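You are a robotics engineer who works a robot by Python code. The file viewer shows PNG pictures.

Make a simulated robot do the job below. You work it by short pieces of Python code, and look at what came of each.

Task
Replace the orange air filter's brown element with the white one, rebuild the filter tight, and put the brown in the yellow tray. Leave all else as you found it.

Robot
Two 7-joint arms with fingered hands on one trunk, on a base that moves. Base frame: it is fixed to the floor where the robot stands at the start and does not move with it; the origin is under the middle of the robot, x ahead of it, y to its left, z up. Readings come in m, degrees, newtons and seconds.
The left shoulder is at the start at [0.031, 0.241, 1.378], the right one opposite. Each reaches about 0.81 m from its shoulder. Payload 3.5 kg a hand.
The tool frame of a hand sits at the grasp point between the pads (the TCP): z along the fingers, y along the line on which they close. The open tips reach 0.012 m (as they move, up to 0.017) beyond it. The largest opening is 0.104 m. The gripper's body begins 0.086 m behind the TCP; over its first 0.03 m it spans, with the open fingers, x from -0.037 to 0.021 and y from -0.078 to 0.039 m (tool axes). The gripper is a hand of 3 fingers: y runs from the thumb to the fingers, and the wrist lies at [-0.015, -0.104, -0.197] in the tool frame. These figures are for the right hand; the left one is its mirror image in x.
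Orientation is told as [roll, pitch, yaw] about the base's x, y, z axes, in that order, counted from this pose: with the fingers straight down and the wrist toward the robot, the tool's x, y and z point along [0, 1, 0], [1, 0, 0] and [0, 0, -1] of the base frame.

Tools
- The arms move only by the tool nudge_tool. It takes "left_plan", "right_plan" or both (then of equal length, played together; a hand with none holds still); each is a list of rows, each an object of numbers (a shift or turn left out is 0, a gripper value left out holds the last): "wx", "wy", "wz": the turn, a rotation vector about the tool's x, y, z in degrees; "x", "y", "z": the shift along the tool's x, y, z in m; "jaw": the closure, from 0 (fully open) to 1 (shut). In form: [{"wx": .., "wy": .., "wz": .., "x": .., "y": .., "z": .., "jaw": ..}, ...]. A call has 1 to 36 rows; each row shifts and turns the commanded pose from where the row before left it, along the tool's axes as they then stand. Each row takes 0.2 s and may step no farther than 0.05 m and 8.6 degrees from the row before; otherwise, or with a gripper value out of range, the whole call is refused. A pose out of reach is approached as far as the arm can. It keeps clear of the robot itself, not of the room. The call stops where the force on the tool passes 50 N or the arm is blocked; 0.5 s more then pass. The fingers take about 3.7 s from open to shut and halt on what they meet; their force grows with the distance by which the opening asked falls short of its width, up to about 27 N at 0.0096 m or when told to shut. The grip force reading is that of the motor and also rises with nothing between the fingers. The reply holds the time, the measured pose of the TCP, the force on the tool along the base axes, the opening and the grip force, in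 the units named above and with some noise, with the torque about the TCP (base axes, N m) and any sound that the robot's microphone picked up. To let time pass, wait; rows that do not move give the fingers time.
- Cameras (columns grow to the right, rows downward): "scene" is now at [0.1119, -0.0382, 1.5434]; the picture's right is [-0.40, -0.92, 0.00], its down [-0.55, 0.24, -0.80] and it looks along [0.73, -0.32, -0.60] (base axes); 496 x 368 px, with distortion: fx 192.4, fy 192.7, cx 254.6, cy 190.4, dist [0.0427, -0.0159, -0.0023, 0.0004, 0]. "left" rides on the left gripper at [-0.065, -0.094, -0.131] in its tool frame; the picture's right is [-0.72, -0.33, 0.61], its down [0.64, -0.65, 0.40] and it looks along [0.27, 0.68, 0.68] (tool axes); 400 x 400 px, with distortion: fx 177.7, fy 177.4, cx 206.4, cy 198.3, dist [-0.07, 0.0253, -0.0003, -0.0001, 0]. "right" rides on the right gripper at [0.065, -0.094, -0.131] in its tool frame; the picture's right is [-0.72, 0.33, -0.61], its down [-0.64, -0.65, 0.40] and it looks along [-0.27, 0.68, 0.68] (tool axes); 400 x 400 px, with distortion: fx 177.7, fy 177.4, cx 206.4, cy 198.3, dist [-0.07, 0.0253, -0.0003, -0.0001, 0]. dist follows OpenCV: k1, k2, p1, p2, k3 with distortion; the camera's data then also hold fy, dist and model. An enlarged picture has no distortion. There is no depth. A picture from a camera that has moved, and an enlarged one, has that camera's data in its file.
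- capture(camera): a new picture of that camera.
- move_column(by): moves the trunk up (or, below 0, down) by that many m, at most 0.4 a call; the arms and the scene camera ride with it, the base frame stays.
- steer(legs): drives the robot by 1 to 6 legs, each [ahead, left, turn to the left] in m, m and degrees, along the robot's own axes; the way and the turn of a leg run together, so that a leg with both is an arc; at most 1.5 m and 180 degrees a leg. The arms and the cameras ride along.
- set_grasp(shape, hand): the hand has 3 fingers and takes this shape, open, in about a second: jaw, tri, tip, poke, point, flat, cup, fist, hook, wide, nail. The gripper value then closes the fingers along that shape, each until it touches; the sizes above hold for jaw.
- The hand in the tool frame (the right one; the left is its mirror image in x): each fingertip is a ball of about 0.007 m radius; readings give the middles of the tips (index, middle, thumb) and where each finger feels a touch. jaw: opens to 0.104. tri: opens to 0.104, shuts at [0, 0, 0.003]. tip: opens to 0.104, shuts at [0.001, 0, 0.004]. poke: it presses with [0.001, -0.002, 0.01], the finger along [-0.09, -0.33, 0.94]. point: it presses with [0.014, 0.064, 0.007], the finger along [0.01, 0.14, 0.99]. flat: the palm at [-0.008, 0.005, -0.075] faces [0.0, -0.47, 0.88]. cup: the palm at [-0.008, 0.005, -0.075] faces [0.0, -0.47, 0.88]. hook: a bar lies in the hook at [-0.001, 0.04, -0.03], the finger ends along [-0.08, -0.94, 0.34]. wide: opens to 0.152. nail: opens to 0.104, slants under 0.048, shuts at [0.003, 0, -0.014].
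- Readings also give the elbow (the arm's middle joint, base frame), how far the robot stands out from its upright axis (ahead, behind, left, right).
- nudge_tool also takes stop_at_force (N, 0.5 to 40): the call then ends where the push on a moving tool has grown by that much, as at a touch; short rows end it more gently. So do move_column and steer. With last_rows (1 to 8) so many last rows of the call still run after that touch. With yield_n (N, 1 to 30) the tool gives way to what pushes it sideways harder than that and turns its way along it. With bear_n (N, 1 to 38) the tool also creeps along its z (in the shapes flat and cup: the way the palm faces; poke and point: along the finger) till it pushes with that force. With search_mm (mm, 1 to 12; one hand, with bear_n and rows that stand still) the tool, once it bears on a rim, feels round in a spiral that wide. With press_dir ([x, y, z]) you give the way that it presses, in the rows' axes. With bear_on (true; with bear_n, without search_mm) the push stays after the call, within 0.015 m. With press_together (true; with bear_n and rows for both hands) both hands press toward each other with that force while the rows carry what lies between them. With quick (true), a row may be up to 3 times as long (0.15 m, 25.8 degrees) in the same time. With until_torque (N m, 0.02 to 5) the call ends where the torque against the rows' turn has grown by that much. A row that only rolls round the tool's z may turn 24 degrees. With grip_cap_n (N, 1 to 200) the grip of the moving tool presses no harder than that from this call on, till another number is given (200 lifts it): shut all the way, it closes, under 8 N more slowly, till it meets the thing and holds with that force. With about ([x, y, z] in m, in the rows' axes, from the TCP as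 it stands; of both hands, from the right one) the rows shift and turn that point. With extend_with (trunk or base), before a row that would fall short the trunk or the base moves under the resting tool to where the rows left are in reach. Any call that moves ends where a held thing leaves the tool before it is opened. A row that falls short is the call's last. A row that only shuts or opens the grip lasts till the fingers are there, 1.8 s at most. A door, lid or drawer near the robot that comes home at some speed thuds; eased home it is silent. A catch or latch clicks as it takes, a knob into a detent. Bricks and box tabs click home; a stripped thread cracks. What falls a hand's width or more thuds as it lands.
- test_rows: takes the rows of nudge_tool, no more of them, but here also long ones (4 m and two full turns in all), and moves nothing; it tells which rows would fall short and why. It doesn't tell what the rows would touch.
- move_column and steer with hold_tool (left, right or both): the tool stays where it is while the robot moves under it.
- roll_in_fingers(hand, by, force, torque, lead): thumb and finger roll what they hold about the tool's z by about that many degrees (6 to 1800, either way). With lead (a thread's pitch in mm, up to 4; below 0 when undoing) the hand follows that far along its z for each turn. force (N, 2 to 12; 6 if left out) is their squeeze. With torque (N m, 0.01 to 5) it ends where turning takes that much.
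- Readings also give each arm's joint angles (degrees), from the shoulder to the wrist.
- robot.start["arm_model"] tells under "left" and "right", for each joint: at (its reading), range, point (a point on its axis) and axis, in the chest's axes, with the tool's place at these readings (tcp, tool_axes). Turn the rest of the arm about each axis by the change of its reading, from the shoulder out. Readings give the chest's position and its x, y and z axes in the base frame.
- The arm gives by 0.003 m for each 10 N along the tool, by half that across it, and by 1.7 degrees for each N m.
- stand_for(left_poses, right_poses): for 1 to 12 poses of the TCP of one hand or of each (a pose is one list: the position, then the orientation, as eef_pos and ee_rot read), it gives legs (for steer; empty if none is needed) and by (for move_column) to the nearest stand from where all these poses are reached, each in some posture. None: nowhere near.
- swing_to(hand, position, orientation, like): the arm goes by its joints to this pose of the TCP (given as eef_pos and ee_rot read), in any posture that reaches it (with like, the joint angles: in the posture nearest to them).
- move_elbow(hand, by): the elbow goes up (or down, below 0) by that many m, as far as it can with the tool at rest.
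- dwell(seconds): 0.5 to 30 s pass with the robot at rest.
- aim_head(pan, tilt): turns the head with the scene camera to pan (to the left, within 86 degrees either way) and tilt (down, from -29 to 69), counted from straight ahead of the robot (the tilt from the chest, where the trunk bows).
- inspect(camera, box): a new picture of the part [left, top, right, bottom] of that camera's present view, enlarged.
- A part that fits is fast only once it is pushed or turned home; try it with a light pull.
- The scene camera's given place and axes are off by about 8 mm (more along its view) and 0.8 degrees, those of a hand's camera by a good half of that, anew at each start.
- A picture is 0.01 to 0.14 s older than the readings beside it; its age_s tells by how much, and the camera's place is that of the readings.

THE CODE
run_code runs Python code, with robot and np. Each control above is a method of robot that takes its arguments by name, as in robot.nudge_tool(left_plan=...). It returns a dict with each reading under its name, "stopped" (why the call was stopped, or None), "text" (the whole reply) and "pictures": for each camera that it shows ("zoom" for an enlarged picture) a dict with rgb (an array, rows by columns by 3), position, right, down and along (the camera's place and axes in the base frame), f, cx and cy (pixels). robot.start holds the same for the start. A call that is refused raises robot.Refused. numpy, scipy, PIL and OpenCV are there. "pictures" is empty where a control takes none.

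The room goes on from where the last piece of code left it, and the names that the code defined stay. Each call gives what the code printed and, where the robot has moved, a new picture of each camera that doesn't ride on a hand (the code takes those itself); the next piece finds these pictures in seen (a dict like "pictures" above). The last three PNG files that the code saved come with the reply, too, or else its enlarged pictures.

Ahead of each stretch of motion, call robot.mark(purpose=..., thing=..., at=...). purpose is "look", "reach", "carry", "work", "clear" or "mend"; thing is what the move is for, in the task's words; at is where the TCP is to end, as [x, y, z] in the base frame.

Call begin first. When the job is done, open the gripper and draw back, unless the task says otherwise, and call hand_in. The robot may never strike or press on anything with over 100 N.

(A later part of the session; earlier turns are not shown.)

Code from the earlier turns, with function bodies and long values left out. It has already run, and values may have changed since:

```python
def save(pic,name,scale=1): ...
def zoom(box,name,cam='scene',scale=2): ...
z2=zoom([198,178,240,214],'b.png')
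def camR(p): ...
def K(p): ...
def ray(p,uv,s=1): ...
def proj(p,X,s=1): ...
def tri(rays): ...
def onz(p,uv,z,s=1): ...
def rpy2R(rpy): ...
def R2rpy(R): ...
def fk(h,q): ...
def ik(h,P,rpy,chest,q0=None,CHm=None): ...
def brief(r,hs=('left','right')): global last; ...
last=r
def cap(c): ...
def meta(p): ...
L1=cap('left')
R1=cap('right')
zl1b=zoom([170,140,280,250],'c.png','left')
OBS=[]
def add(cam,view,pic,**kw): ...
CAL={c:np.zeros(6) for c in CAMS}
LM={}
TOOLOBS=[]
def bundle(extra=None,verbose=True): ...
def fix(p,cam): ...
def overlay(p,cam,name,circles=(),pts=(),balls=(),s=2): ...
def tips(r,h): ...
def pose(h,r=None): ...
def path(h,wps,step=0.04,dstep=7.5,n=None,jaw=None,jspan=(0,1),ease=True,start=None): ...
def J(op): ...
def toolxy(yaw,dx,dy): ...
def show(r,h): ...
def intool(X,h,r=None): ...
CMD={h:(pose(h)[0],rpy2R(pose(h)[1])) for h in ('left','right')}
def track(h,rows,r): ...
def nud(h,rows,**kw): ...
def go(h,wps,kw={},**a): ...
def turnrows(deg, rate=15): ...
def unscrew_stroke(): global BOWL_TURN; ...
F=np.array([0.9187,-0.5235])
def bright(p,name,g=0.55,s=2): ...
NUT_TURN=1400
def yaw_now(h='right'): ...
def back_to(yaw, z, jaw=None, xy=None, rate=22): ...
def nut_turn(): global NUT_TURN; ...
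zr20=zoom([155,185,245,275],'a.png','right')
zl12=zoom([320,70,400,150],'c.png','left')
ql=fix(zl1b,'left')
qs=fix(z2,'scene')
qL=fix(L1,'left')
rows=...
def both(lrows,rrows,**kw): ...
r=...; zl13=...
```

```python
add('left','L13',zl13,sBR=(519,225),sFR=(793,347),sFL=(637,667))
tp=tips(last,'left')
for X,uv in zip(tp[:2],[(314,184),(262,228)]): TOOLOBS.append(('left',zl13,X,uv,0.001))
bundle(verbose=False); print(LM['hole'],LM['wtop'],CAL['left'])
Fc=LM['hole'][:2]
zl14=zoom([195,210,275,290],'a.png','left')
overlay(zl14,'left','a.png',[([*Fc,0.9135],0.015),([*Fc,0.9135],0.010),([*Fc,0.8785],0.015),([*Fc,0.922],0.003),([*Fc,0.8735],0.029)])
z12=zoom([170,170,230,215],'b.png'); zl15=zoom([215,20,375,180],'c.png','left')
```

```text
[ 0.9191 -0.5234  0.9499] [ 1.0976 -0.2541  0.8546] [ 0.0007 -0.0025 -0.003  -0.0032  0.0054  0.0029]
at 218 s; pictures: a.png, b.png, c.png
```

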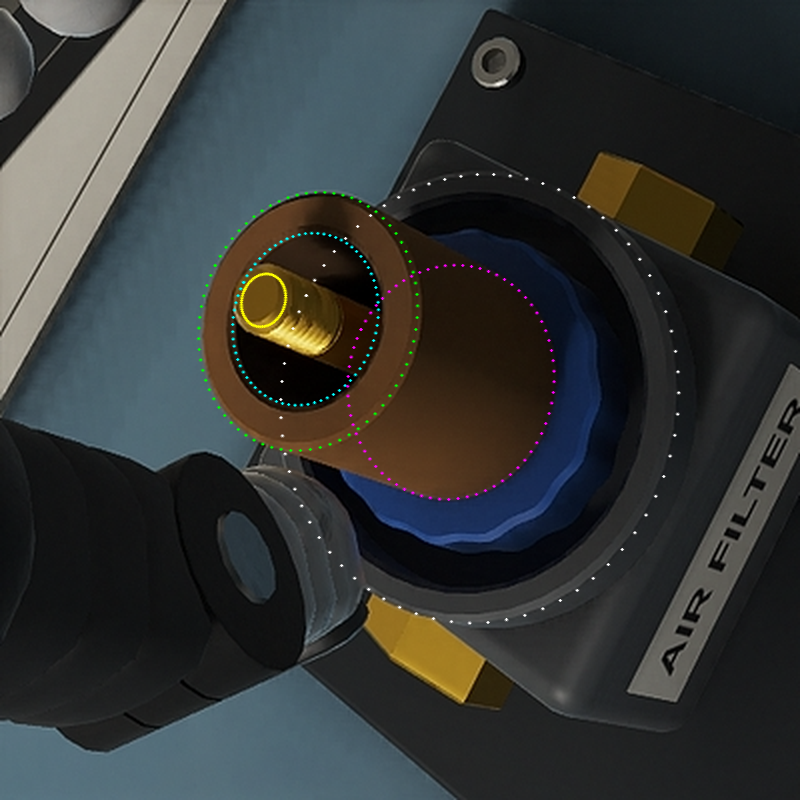

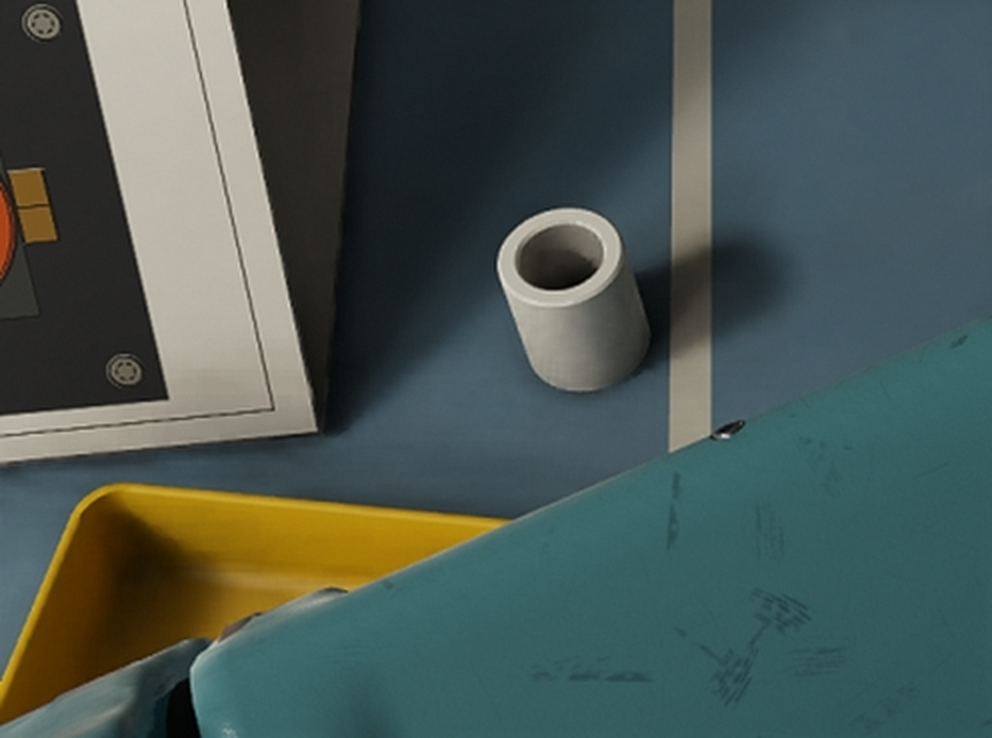

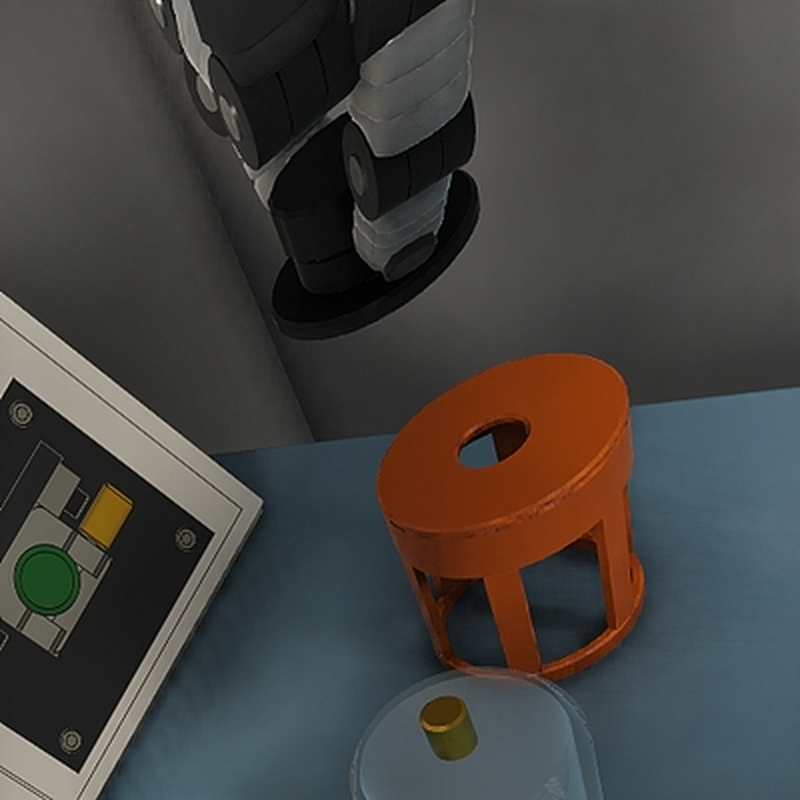

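```python
OBS[:]=[o for o in OBS if not(o[1]=='S1' and o[3]=='wtop')]
add('scene','S12',z12,wtop=(560,257)); bundle(verbose=False); print(LM['wtop'])
def mid(h,a=0.5):
    p,e=pose(h); pc,Rc=CMD[h]; return (a*p+(1-a)*pc, a*e+(1-a)*R2rpy(Rc))
F=np.array([0.9188,-0.5235]); PL=F+toolxy(-30,-0.0012,0.0)
r=go('left',[[PL[0],PL[1],0.9075,-30]],step=0.02,start=mid('left'),jaw=J(0.046))
zl16=zoom([170,185,270,285],'b.png','left'); print(intool([*F,0.9135],'left'))
r=nud('left',[{'jaw':1.0}],grip_cap_n=8); show(r,'left'); GRIP_E=r
zl17=zoom([170,185,270,285],'a.png','left')
```

```text
[ 1.0972 -0.2539  0.8546]
t 219.0 stopped: None
  left pos [0.9192, -0.5248, 0.908] rot [0.0, -0.1, -29.9] F [-0.2, -0.4, 0.8] T [0.02, 0.03, 0.0] open 0.0447 grip 0.0
   meas-sum [ 0.0003 -0.0004  0.0005] [ 0.  -0.2  0.1]
[ 0.0009 -0.001  -0.0055]
t 221.0 stopped: None
  left pos [0.9188, -0.5248, 0.908] rot [0.0, 0.0, -30.0] F [0.0, -0.3, 1.1] T [0.0, 0.03, 0.0] open 0.023 grip 6.6
   meas-sum [-0.0001 -0.0004  0.0005] [ 0.  -0.1 -0. ]
left_mean force: [0.05, -0.08, 0.13]
left_fingertips: [[-0.006, 0.0166, 0.0041], [0.0101, 0.0167, 0.0042], [-0.0003, -0.0213, 0.0027]]
left_touch: [[-0.0043, 0.0129, 0.0045], [0.008, 0.0123, 0.0037], [0.0001, -0.0152, 0.0034]]
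left_joint angles: [54.2, -8.0, -85.2, 69.4, 20.4, -62.4, 56.5]
left joints allow a turn about the tool's z of: [70.0, -30.0]
at 221 s; pictures: scene, b.png, a.png
```

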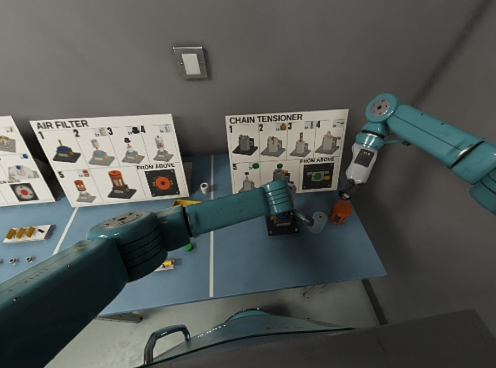

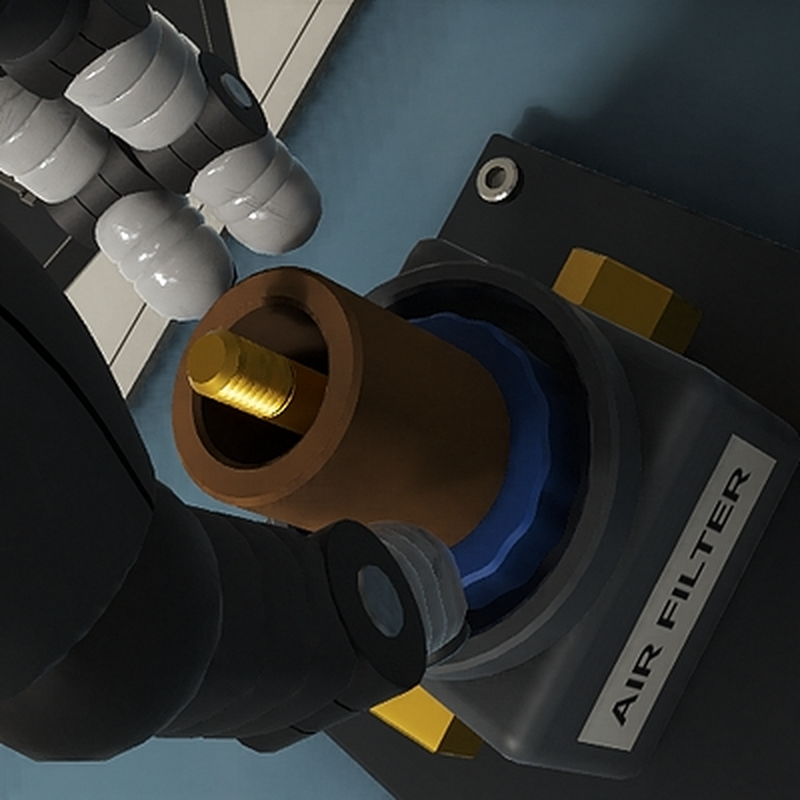

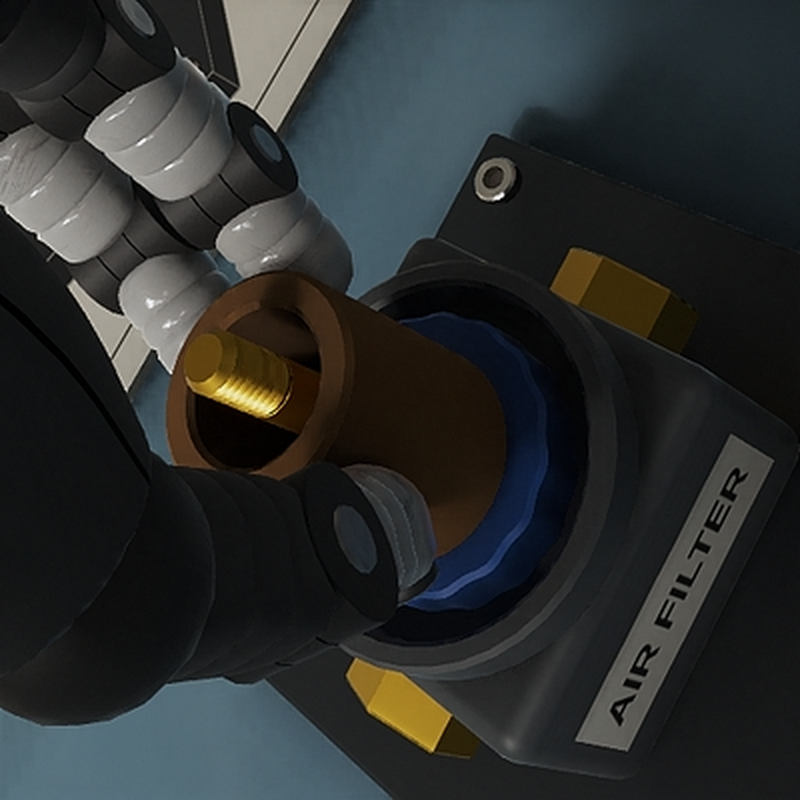

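```python
T=np.array([0.983,-0.190])
robot.mark(purpose='carry',thing="brown element",at=[T[0],T[1],0.852])
r=nud('left',[{'z':-0.002}]*2+[{'z':-0.005}]*11,stop_at_force=6)
zl18=zoom([180,195,280,295],'a.png','left'); E_UP=r
if not r['stopped']:
    p,e=pose('left')
    r=go('left',[[0.93,-0.45,0.972,-22],[0.978,-0.22,0.93,10],[T[0],T[1],0.895,15]],start=mid('left'))
    zl19=zoom([140,150,330,340],'b.png','left'); L19=cap('left'); save(L19,'c.png',2)
```

```text
t 224.0 stopped: None
  left pos [0.9175, -0.5247, 0.9671] rot [-0.1, 0.0, -30.0] F [-0.5, 0.5, -0.3] T [0.0, -0.02, 0.01] open 0.0209 grip 8.5
   meas-sum [-0.0014 -0.0003  0.0006] [-0.1 -0.1 -0. ]
t 226.7 stopped: None
  left pos [0.9816, -0.1899, 0.8942] rot [0.0, 0.2, 15.0] F [0.1, -0.5, -0.1] T [0.03, -0.02, -0.01] open 0.0221 grip 8.1
   meas-sum [-0.0021 -0.0001 -0.0009] [-0.1  0.2  0. ]
at 227 s; pictures: scene, a.png, b.png, c.png
```

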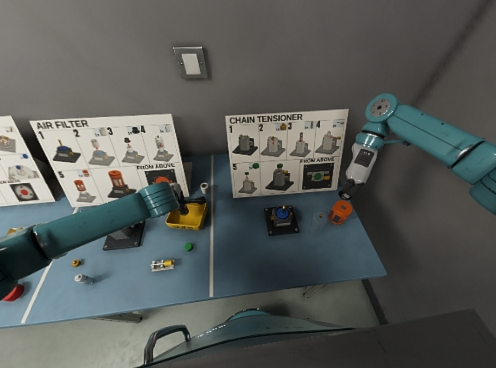

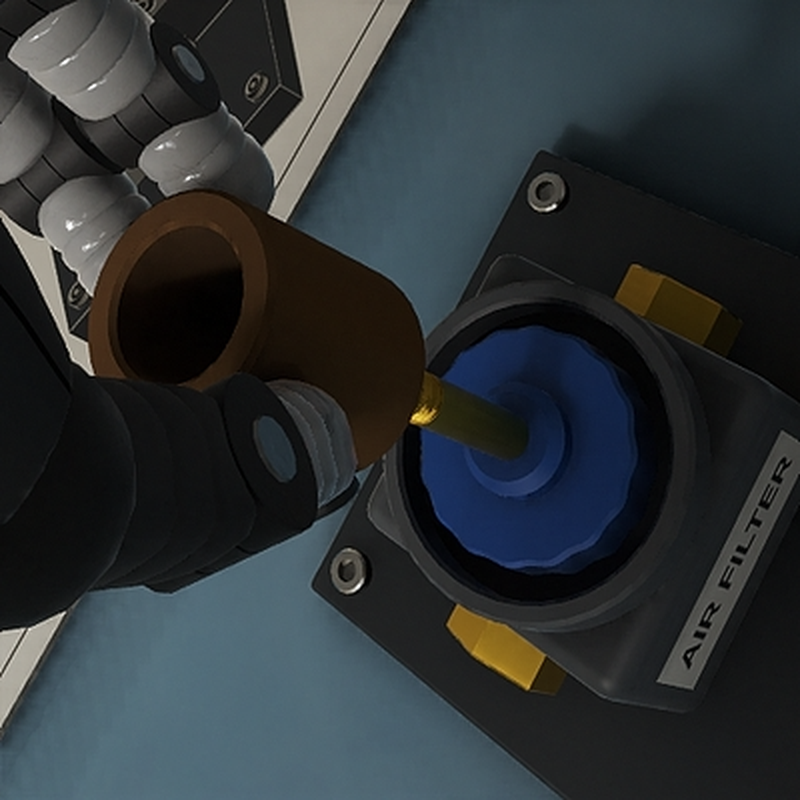

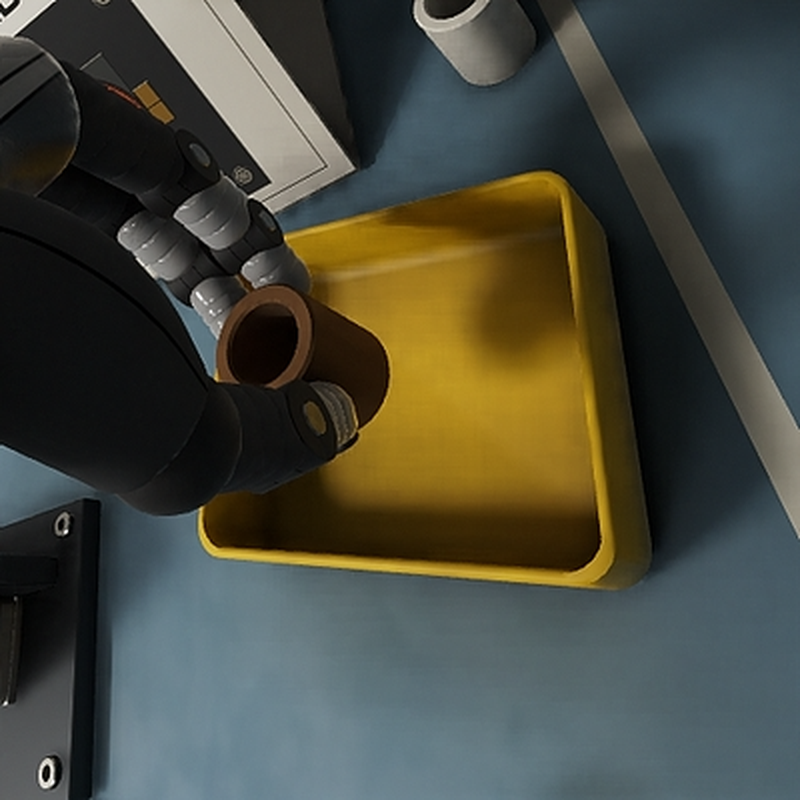

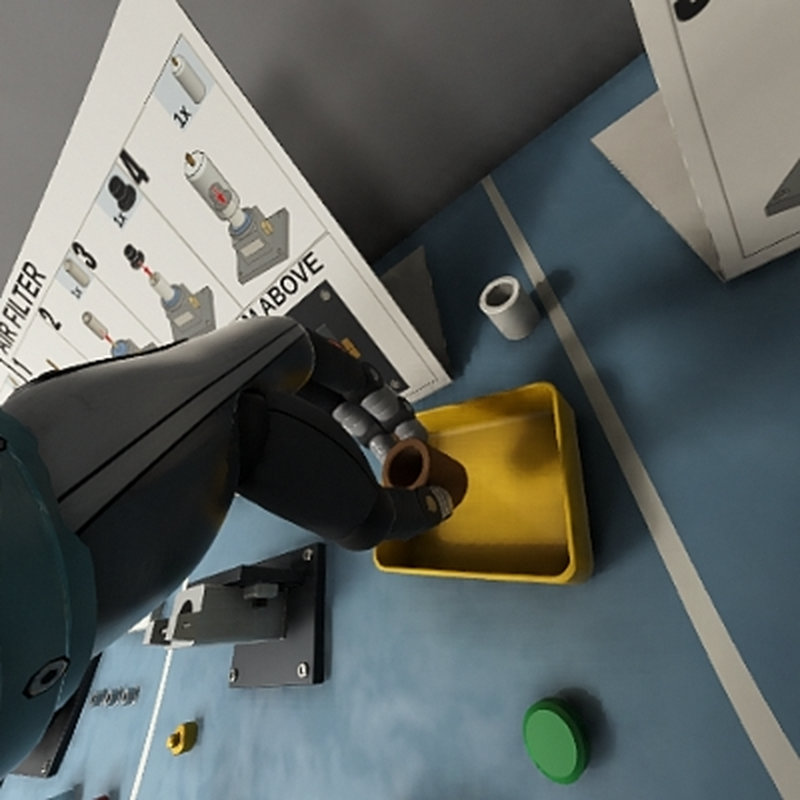

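```python
zl20=zoom([215,110,295,190],'c.png','left')
r=go('left',[[T[0],T[1],0.861,15]],start=mid('left'),step=0.025)
r=nud('left',[{'z':0.002}]*9,stop_at_force=2.5); show(r,'left')
if r['stopped']:
    robot.mark(purpose='clear',thing="brown element",at=[T[0],T[1],0.89])
    r=nud('left',[{'jaw':J(0.044)}])
zl21=zoom([140,150,330,340],'a.png','left'); zl22=zoom([200,80,300,180],'b.png','left')
```

```text
t 227.7 stopped: None
  left pos [0.9826, -0.1885, 0.8606] rot [0.0, -0.2, 14.8] F [0.3, -0.1, -0.1] T [0.01, -0.03, 0.02] open 0.0226 grip 7.8
   meas-sum [-0.0015  0.0014 -0.0008] [-0.  -0.1 -0.2]
t 229.4 stopped: stopped in row 6 (left hand): the force on the tool changed by as much as was asked; the commanded pose now lies on the row's line, as far along as the tool got
  left pos [0.9839, -0.1892, 0.8544] rot [0.0, -0.2, 14.8] F [0.1, -0.6, 1.5] T [0.01, -0.03, -0.01] open 0.0228 grip 7.6
   meas-sum [0. 0. 0.] [ 0. -0.  0.]
left_fingertips: [[-0.007, 0.0166, 0.0035], [0.0113, 0.0171, 0.0031], [-0.0012, -0.0206, 0.0028]]
left_touch: [[-0.0038, 0.014, 0.0031], [0.0083, 0.0119, 0.0026], [-0.001, -0.0156, 0.0031]]
left_joint angles: [48.4, 31.8, -80.3, 88.3, 13.7, -68.1, 86.4]
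left joints allow a turn about the tool's z of: [60.0, -90.0]
stopped in row 6 (left hand): the force on the tool changed by as much as was asked; the commanded pose now lies on the row's line, as far along as the tool got
t 230.9 stopped: None
  left pos [0.984, -0.189, 0.854] rot [0.0, -0.2, 14.8] F [0.2, 0.0, -0.2] T [0.0, -0.01, 0.02] open 0.0427 grip 0.0
   meas-sum [ 0.0001  0.0002 -0.0004] [ 0. -0.  0.]
at 231 s; pictures: scene, c.png, a.png, b.png
```

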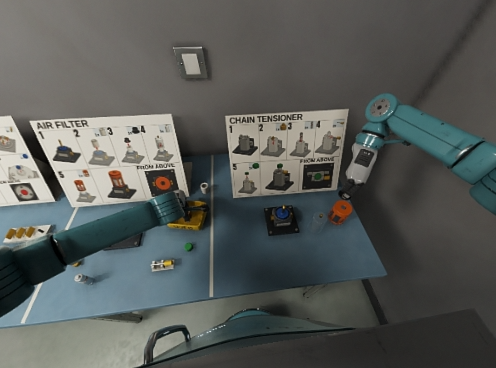

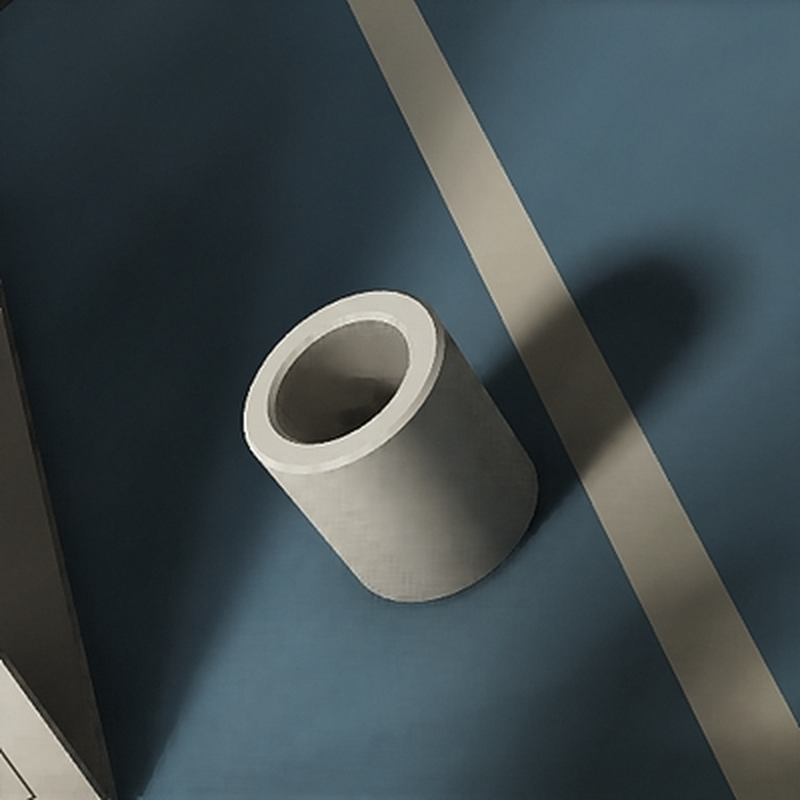

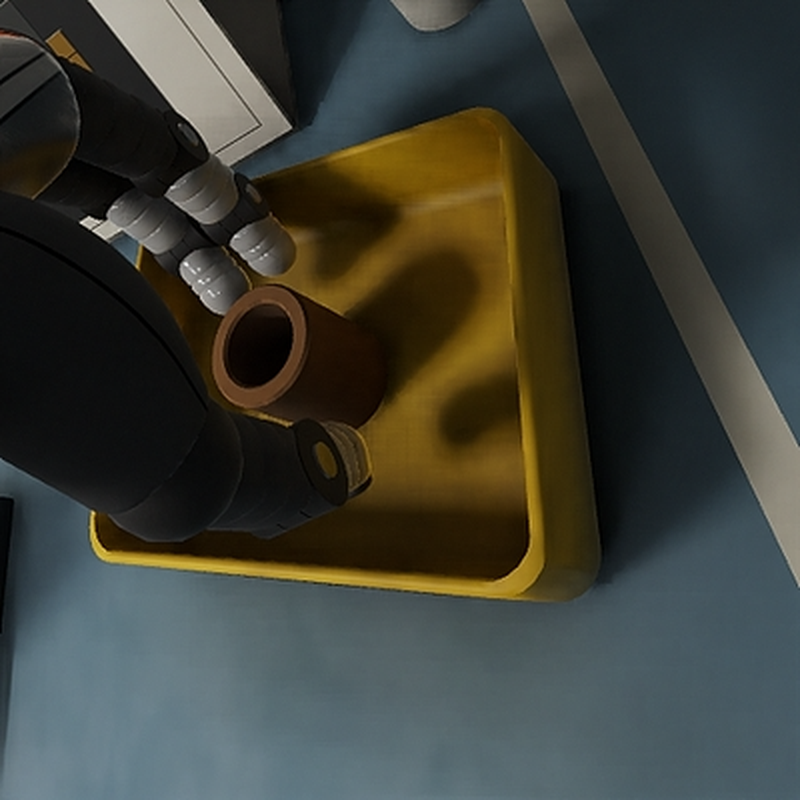

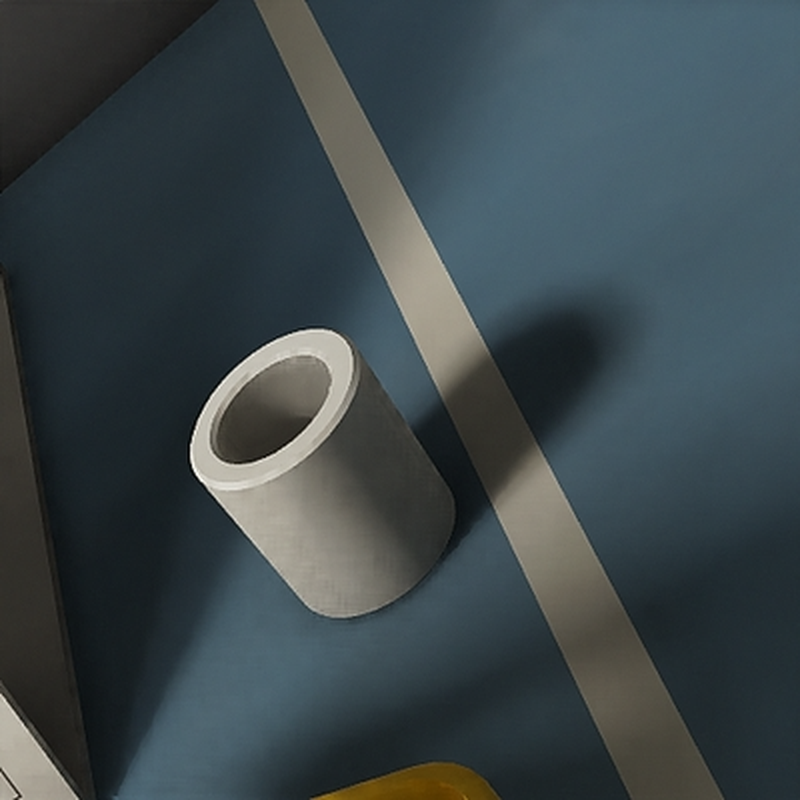

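```python
add('left','L20',zl20,wtop=(342,378)); add('left','L22',zl22,wtop=(273,406)); add('left','L18',zl18,sBR=(545,191),sBL=(349,571))
bundle(verbose=False); W=LM['wtop'].copy(); print(W,LM['hole'],CAL['left'])
PW=W[:2]+toolxy(0,-0.0012,0.0008)
robot.mark(purpose='reach',thing="white element",at=[PW[0],PW[1],W[2]-0.0055])
r=go('left',[[0.985,-0.190,0.881,14],[1.035,-0.238,0.896,5],[PW[0],PW[1],0.880,0]],step=0.03,start=mid('left'),jaw=J(0.05),jspan=(0.5,1))
zl23=zoom([180,195,280,295],'a.png','left')
overlay(zl23,'left','a.png',[(W,0.015),(W,0.0105),(W-[0,0,0.035],0.015)])
```

```text
[ 1.0971 -0.2537  0.8549] [ 0.9191 -0.5233  0.9503] [ 0.0013 -0.0024 -0.0032 -0.0029  0.0048  0.0021]
t 233.0 stopped: None
  left pos [1.097, -0.2541, 0.8778] rot [-0.3, 0.1, 0.4] F [-0.1, 0.3, 0.0] T [0.02, 0.01, 0.0] open 0.0494 grip 0.0
   meas-sum [-0.0009  0.0009 -0.0024] [-0.3  0.1  0.4]
at 233 s; pictures: scene, a.png
```

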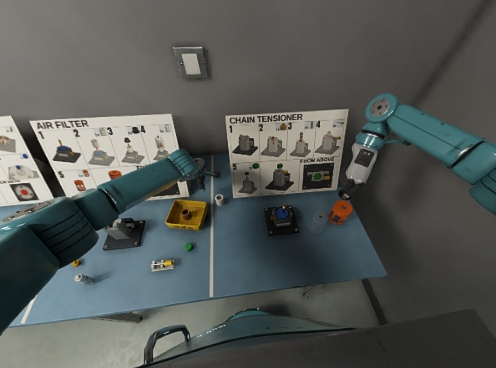

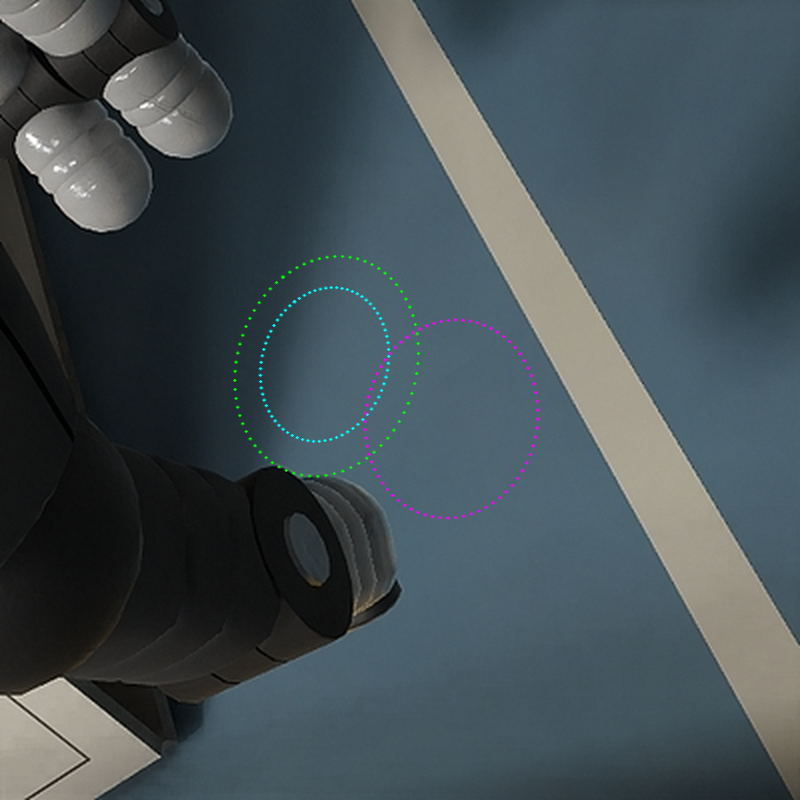

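```python
L24=cap('left'); save(L24,'a.png',2); z13=zoom([160,165,250,232],'b.png'); print(last['text'])
```

```text
clock: 233.0
left_eef_pos: [1.097, -0.2541, 0.8778]
left_ee_rot: [-0.3, 0.1, 0.4]
left_force: [-0.1, 0.3, 0.0]
left_ft_torque: [0.02, 0.01, 0.0]
left_opening: 0.0494
left_grip_force: 0.0
left_shape: jaw
left_fingertips: [[-0.0064, 0.0321, 0.0038], [0.0108, 0.0322, 0.0036], [0.0004, -0.0322, 0.0036]]
left_joint angles: [60.0, 13.0, -79.2, 53.2, 30.0, -48.8, 58.4]
left_elbow: [0.78, -0.0824, 1.1644]
right_eef_pos: [0.9004, -0.7008, 0.9883]
right_ee_rot: [0.0, -0.1, 140.2]
right_force: [0.1, 0.5, 0.5]
right_ft_torque: [0.0, -0.04, -0.01]
right_opening: 0.0185
right_grip_force: 10.3
right_shape: tip
right_fingertips: [[0.0, 0.0157, 0.0035], [-0.0083, -0.0016, -0.0578], [0.0001, -0.0186, 0.0036]]
right_touch: [[0.0001, 0.0119, 0.0046], -, [-0.0003, -0.0146, 0.0037]]
right_joint angles: [60.8, 46.6, -61.7, 67.4, 100.0, -105.8, -121.2]
right_elbow: [0.7182, -0.8059, 1.2189]
left joints allow a turn about the tool's z of: [30.0, -40.0]
trunk travel left (down, up): [-0.422, 0.332]
robot x, y, heading: [0.4818, -0.3622, -0.9]
stands out: [0.678, 0.24, 0.352, 0.514]
chest position: [0.5026, -0.363, 1.3296]
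chest axes: [[0.9987, -0.0085, -0.0508], [0.0085, 1.0, 0.0], [0.0508, -0.0005, 0.9987]]
head pan, tilt: [-8.0, 54.0]
at 233 s; pictures: a.png, b.png
```

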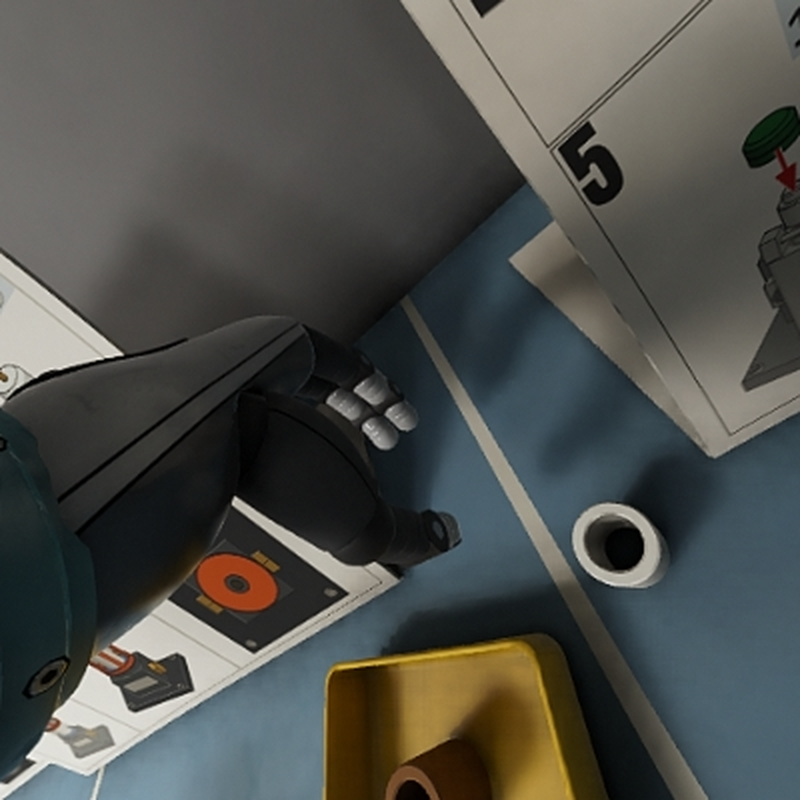

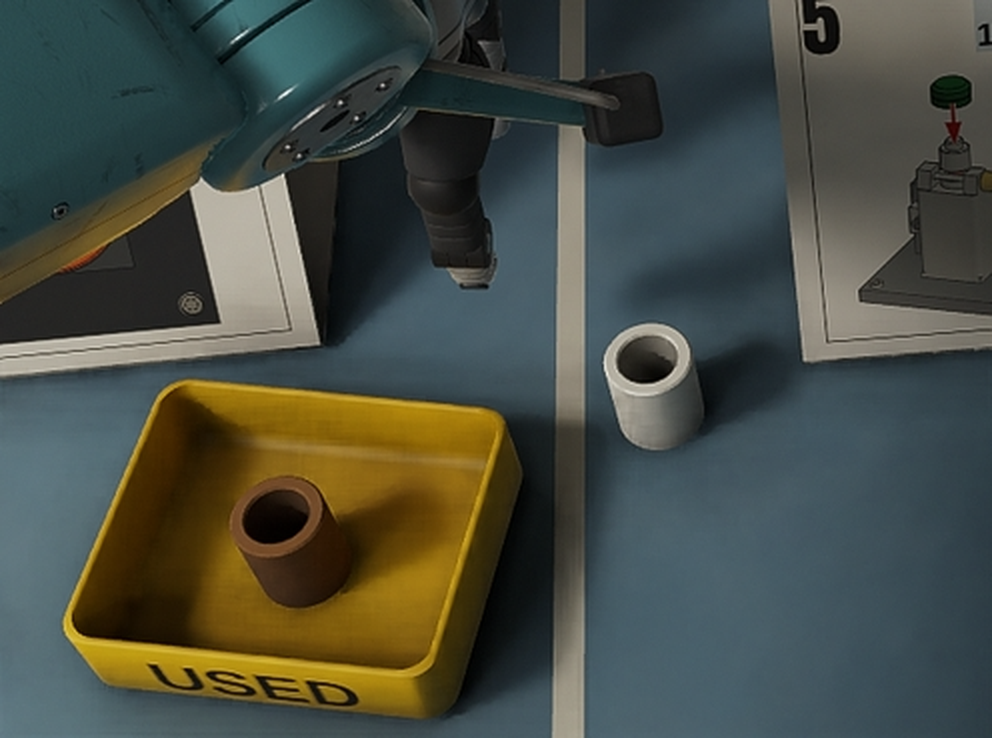

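```python
zl24=zoom([270,232,350,312],'a.png','left')
print(tri([ray(fix(L24,'left'),(615,544),2),ray(fix(z13,'scene'),(647,358),2)]))
W=onz(fix(L24,'left'),(615,544),0.855,2); print(W)
overlay(zl24,'left','a.png',[(W,0.015),(W,0.0105),(W-[0,0,0.035],0.015)])
```

```text
(array([ 1.0308, -0.3083,  0.8563]), [0.0005, 0.0005])
[ 1.031  -0.3077  0.855 ]
at 233 s; pictures: a.png
```

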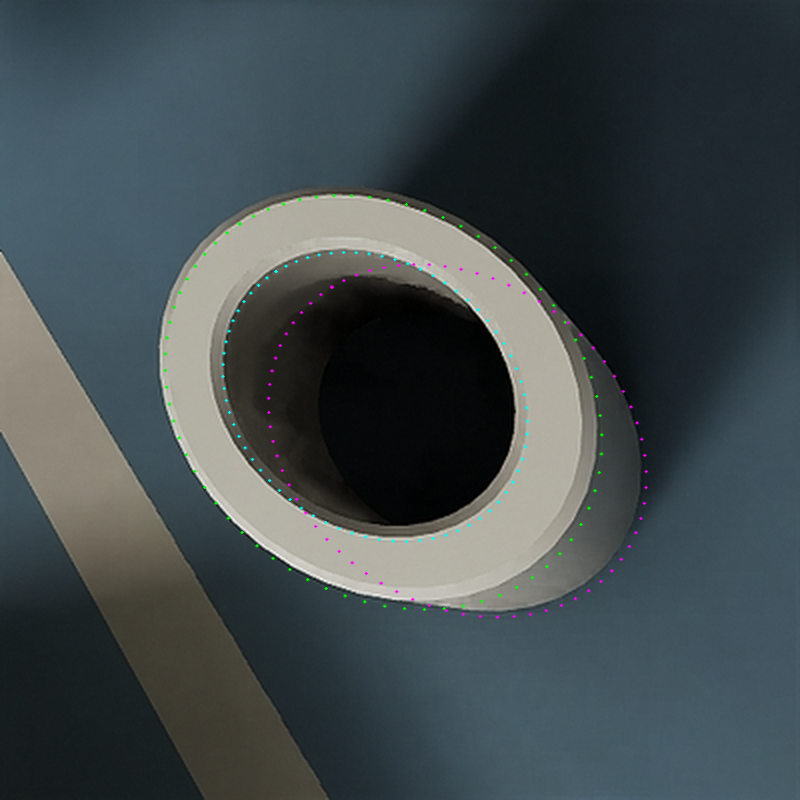

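```python
W=np.array([1.0312,-0.3074,0.855]); PW=W[:2]+toolxy(0,-0.0012,0.0008)
robot.mark(purpose='reach',thing="white element",at=[PW[0],PW[1],W[2]-0.0055])
r=go('left',[[1.062,-0.284,0.887,0],[PW[0],PW[1],0.882,0]],step=0.03,start=mid('left'))
zl25=zoom([180,195,280,295],'a.png','left')
overlay(zl25,'left','a.png',[(W,0.015),(W,0.0105),(W-[0,0,0.035],0.015)])
```

```text
t 234.4 stopped: None
  left pos [1.0332, -0.3098, 0.88] rot [0.2, -0.3, -0.2] F [0.3, -0.6, -1.2] T [0.04, -0.03, 0.02] open 0.0494 grip 0.0
   meas-sum [ 0.001 -0.001 -0.003] [ 0.  -0.3  0. ]
at 234 s; pictures: scene, a.png
```

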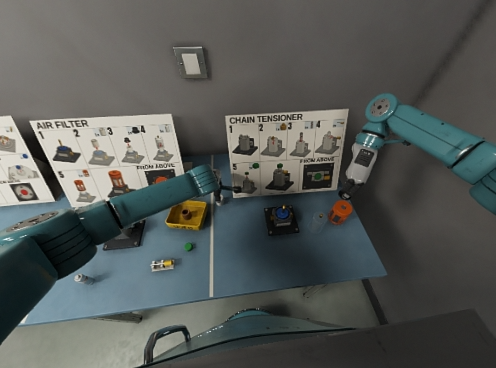

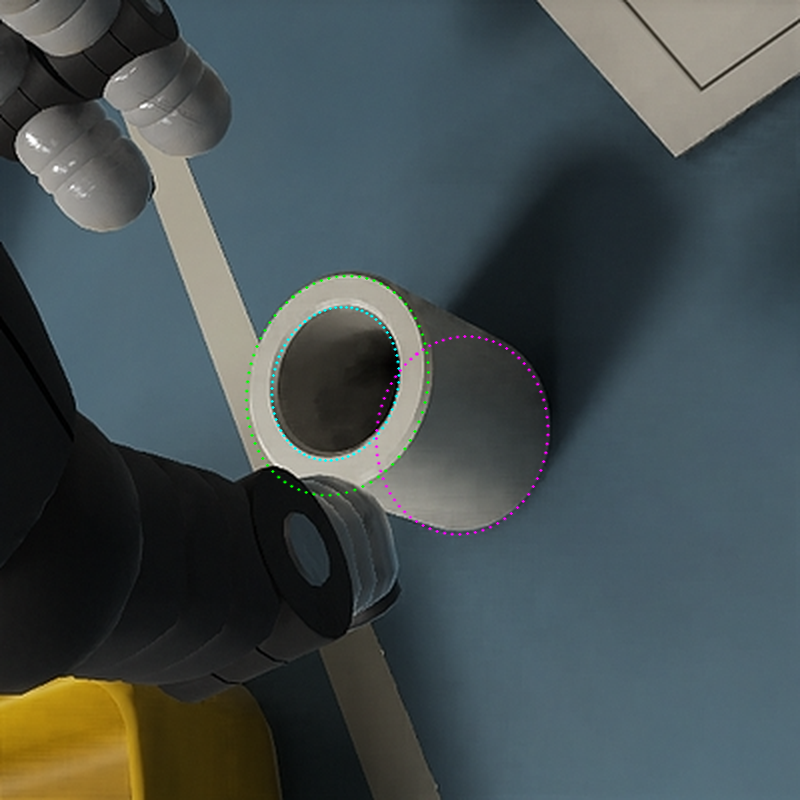

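```python
r=go('left',[[PW[0]+0.0003,PW[1],0.8500,0]],step=0.02,start=mid('left'))
zl26=zoom([170,185,270,285],'b.png','left'); print(intool(W,'left'))
r=nud('left',[{'jaw':1.0}],grip_cap_n=8); show(r,'left')
zl27=zoom([170,185,270,285],'a.png','left')
```

```text
t 235.5 stopped: None
  left pos [1.0325, -0.3088, 0.8488] rot [0.3, 0.0, 0.3] F [0.1, -0.1, -0.5] T [-0.01, 0.0, 0.0] open 0.0494 grip 0.1
   meas-sum [ 0.0007 -0.0007 -0.0027] [ 0.3 -0.1  0.3]
[ 0.0014 -0.0013 -0.0062]
t 237.5 stopped: None
  left pos [1.0325, -0.3087, 0.8491] rot [0.2, 0.0, 0.3] F [0.2, 0.7, -0.2] T [0.0, 0.01, 0.02] open 0.0229 grip 6.0
   meas-sum [ 0.0007 -0.0006 -0.0024] [ 0.2 -0.1  0.3]
left_mean force: [0.07, 0.17, 0.0]
left_fingertips: [[-0.0064, 0.0199, 0.0033], [0.0109, 0.0166, 0.0039], [0.0, -0.0199, 0.003]]
left_touch: [[-0.0041, 0.0147, 0.0039], [0.0083, 0.0123, 0.0046], [0.0004, -0.014, 0.0034]]
left_joint angles: [54.0, 11.8, -82.3, 65.0, 18.4, -57.3, 72.3]
left joints allow a turn about the tool's z of: [40.0, -50.0]
at 237 s; pictures: scene, b.png, a.png
```

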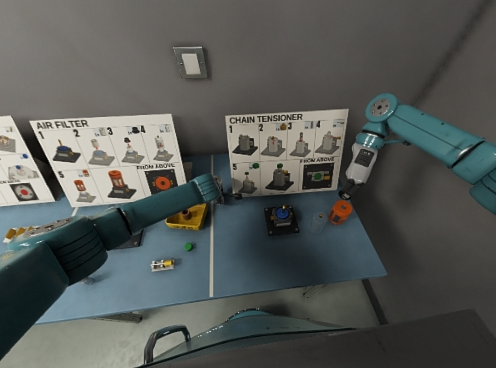

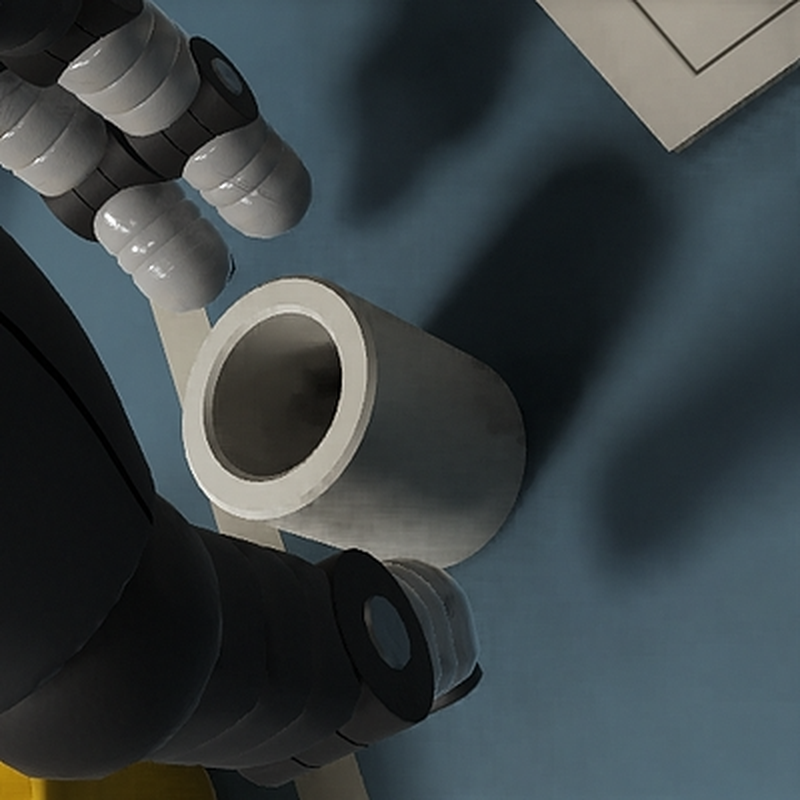

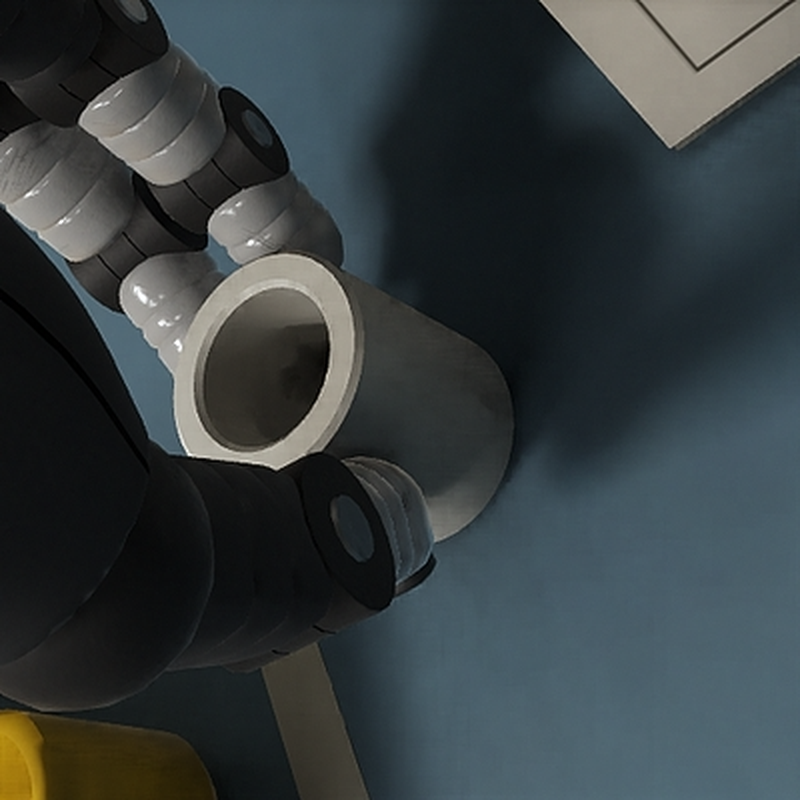

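```python
EO=intool(onz(fix(zl27,'left'),(264,364),0.855,2),'left'); print(EO)
PL=F-toolxy(-30,EO[0],EO[1])
robot.mark(purpose='carry',thing="white element",at=[PL[0],PL[1],0.908])
r=go('left',[[1.028,-0.312,0.885,-1],[0.965,-0.42,0.965,-18],[PL[0],PL[1],0.964,-30]],start=mid('left'))
zl28=zoom([180,195,280,295],'a.png','left')
def held(h,o,r=None):
    p,e=pose(h,r); return p+rpy2R(e)@np.array(o)
c=held('left',EO); c2=held('left',EO+[0,0,0.035]); print(c,c2)
overlay(zl28,'left','a.png',[(c,0.015),(c,0.0105),(c2,0.015),([*F,0.8785],0.0098),([*F,0.8735],0.029)])
```

```text
[-0.0005  0.0012 -0.0059]
t 239.9 stopped: None
  left pos [0.9165, -0.5223, 0.9659] rot [-0.1, 0.2, -29.7] F [0.4, 0.2, 0.3] T [0.0, 0.05, -0.01] open 0.0222 grip 8.1
   meas-sum [-0.0007 -0.0007  0.0002] [0.  0.2 0.4]
[ 0.9173 -0.5234  0.9718] [ 0.9172 -0.5234  0.9368]
at 240 s; pictures: scene, a.png
```

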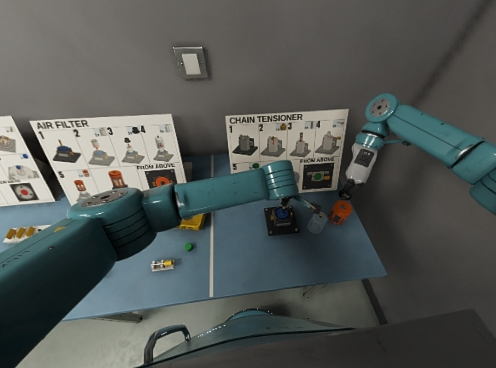

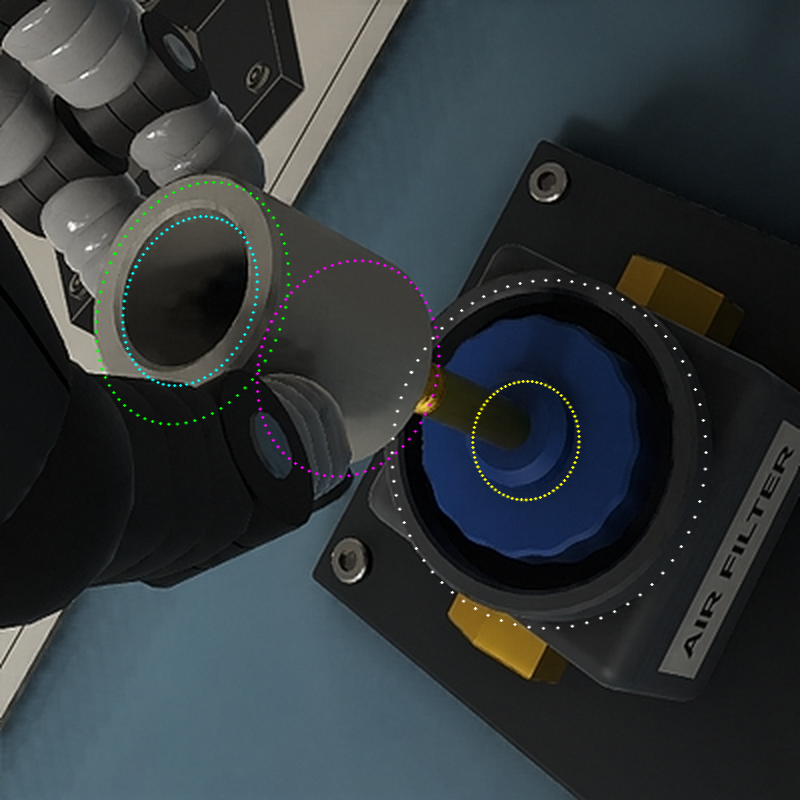

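```python
zl29=zoom([180,195,280,295],'a.png','left'); meta(zl28); meta(zl29); meta(zl18)
rr=robot.capture(camera='left'); print(rr.keys())
overlay(zl29,'left','a.png',[(c,0.015),(c,0.0105),(c2,0.015),([*F,0.8785],0.0098),([*F,0.8735],0.029)],pts=[LM['sBL'],LM['sBR']])
overlay(zl18,'left','b.png',[([*F,0.8785],0.0098),([*F,0.8735],0.029)],pts=[LM['sBL'],LM['sBR']])
z14=zoom([262,192,306,232],'c.png')
```

```text
{'position': array([ 0.8047, -0.5343,  1.0967]), 'right': array([-0.6416, -0.462 , -0.6123]), 'down': array([-0.2513,  0.8808, -0.4013]), 'along': array([ 0.7248, -0.1036, -0.6811]), 'f': 689.4, 'cx': 105.1, 'cy': 12.8, 'age_s': 0.087}
{'position': array([ 0.8047, -0.5343,  1.0967]), 'right': array([-0.6416, -0.462 , -0.6123]), 'down': array([-0.2513,  0.8808, -0.4013]), 'along': array([ 0.7248, -0.1036, -0.6811]), 'f': 689.4, 'cx': 105.1, 'cy': 12.8, 'age_s': 0.087}
{'position': array([ 0.804 , -0.5329,  1.0987]), 'right': array([-0.642 , -0.4596, -0.6136]), 'down': array([-0.2444,  0.8813, -0.4044]), 'along': array([ 0.7267, -0.1097, -0.6782]), 'f': 689.4, 'cx': 105.1, 'cy': 12.8, 'age_s': 0.105}
dict_keys(['stopped', 'text', 'taken', 'pictures'])
at 240 s; pictures: a.png, b.png, c.png
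```

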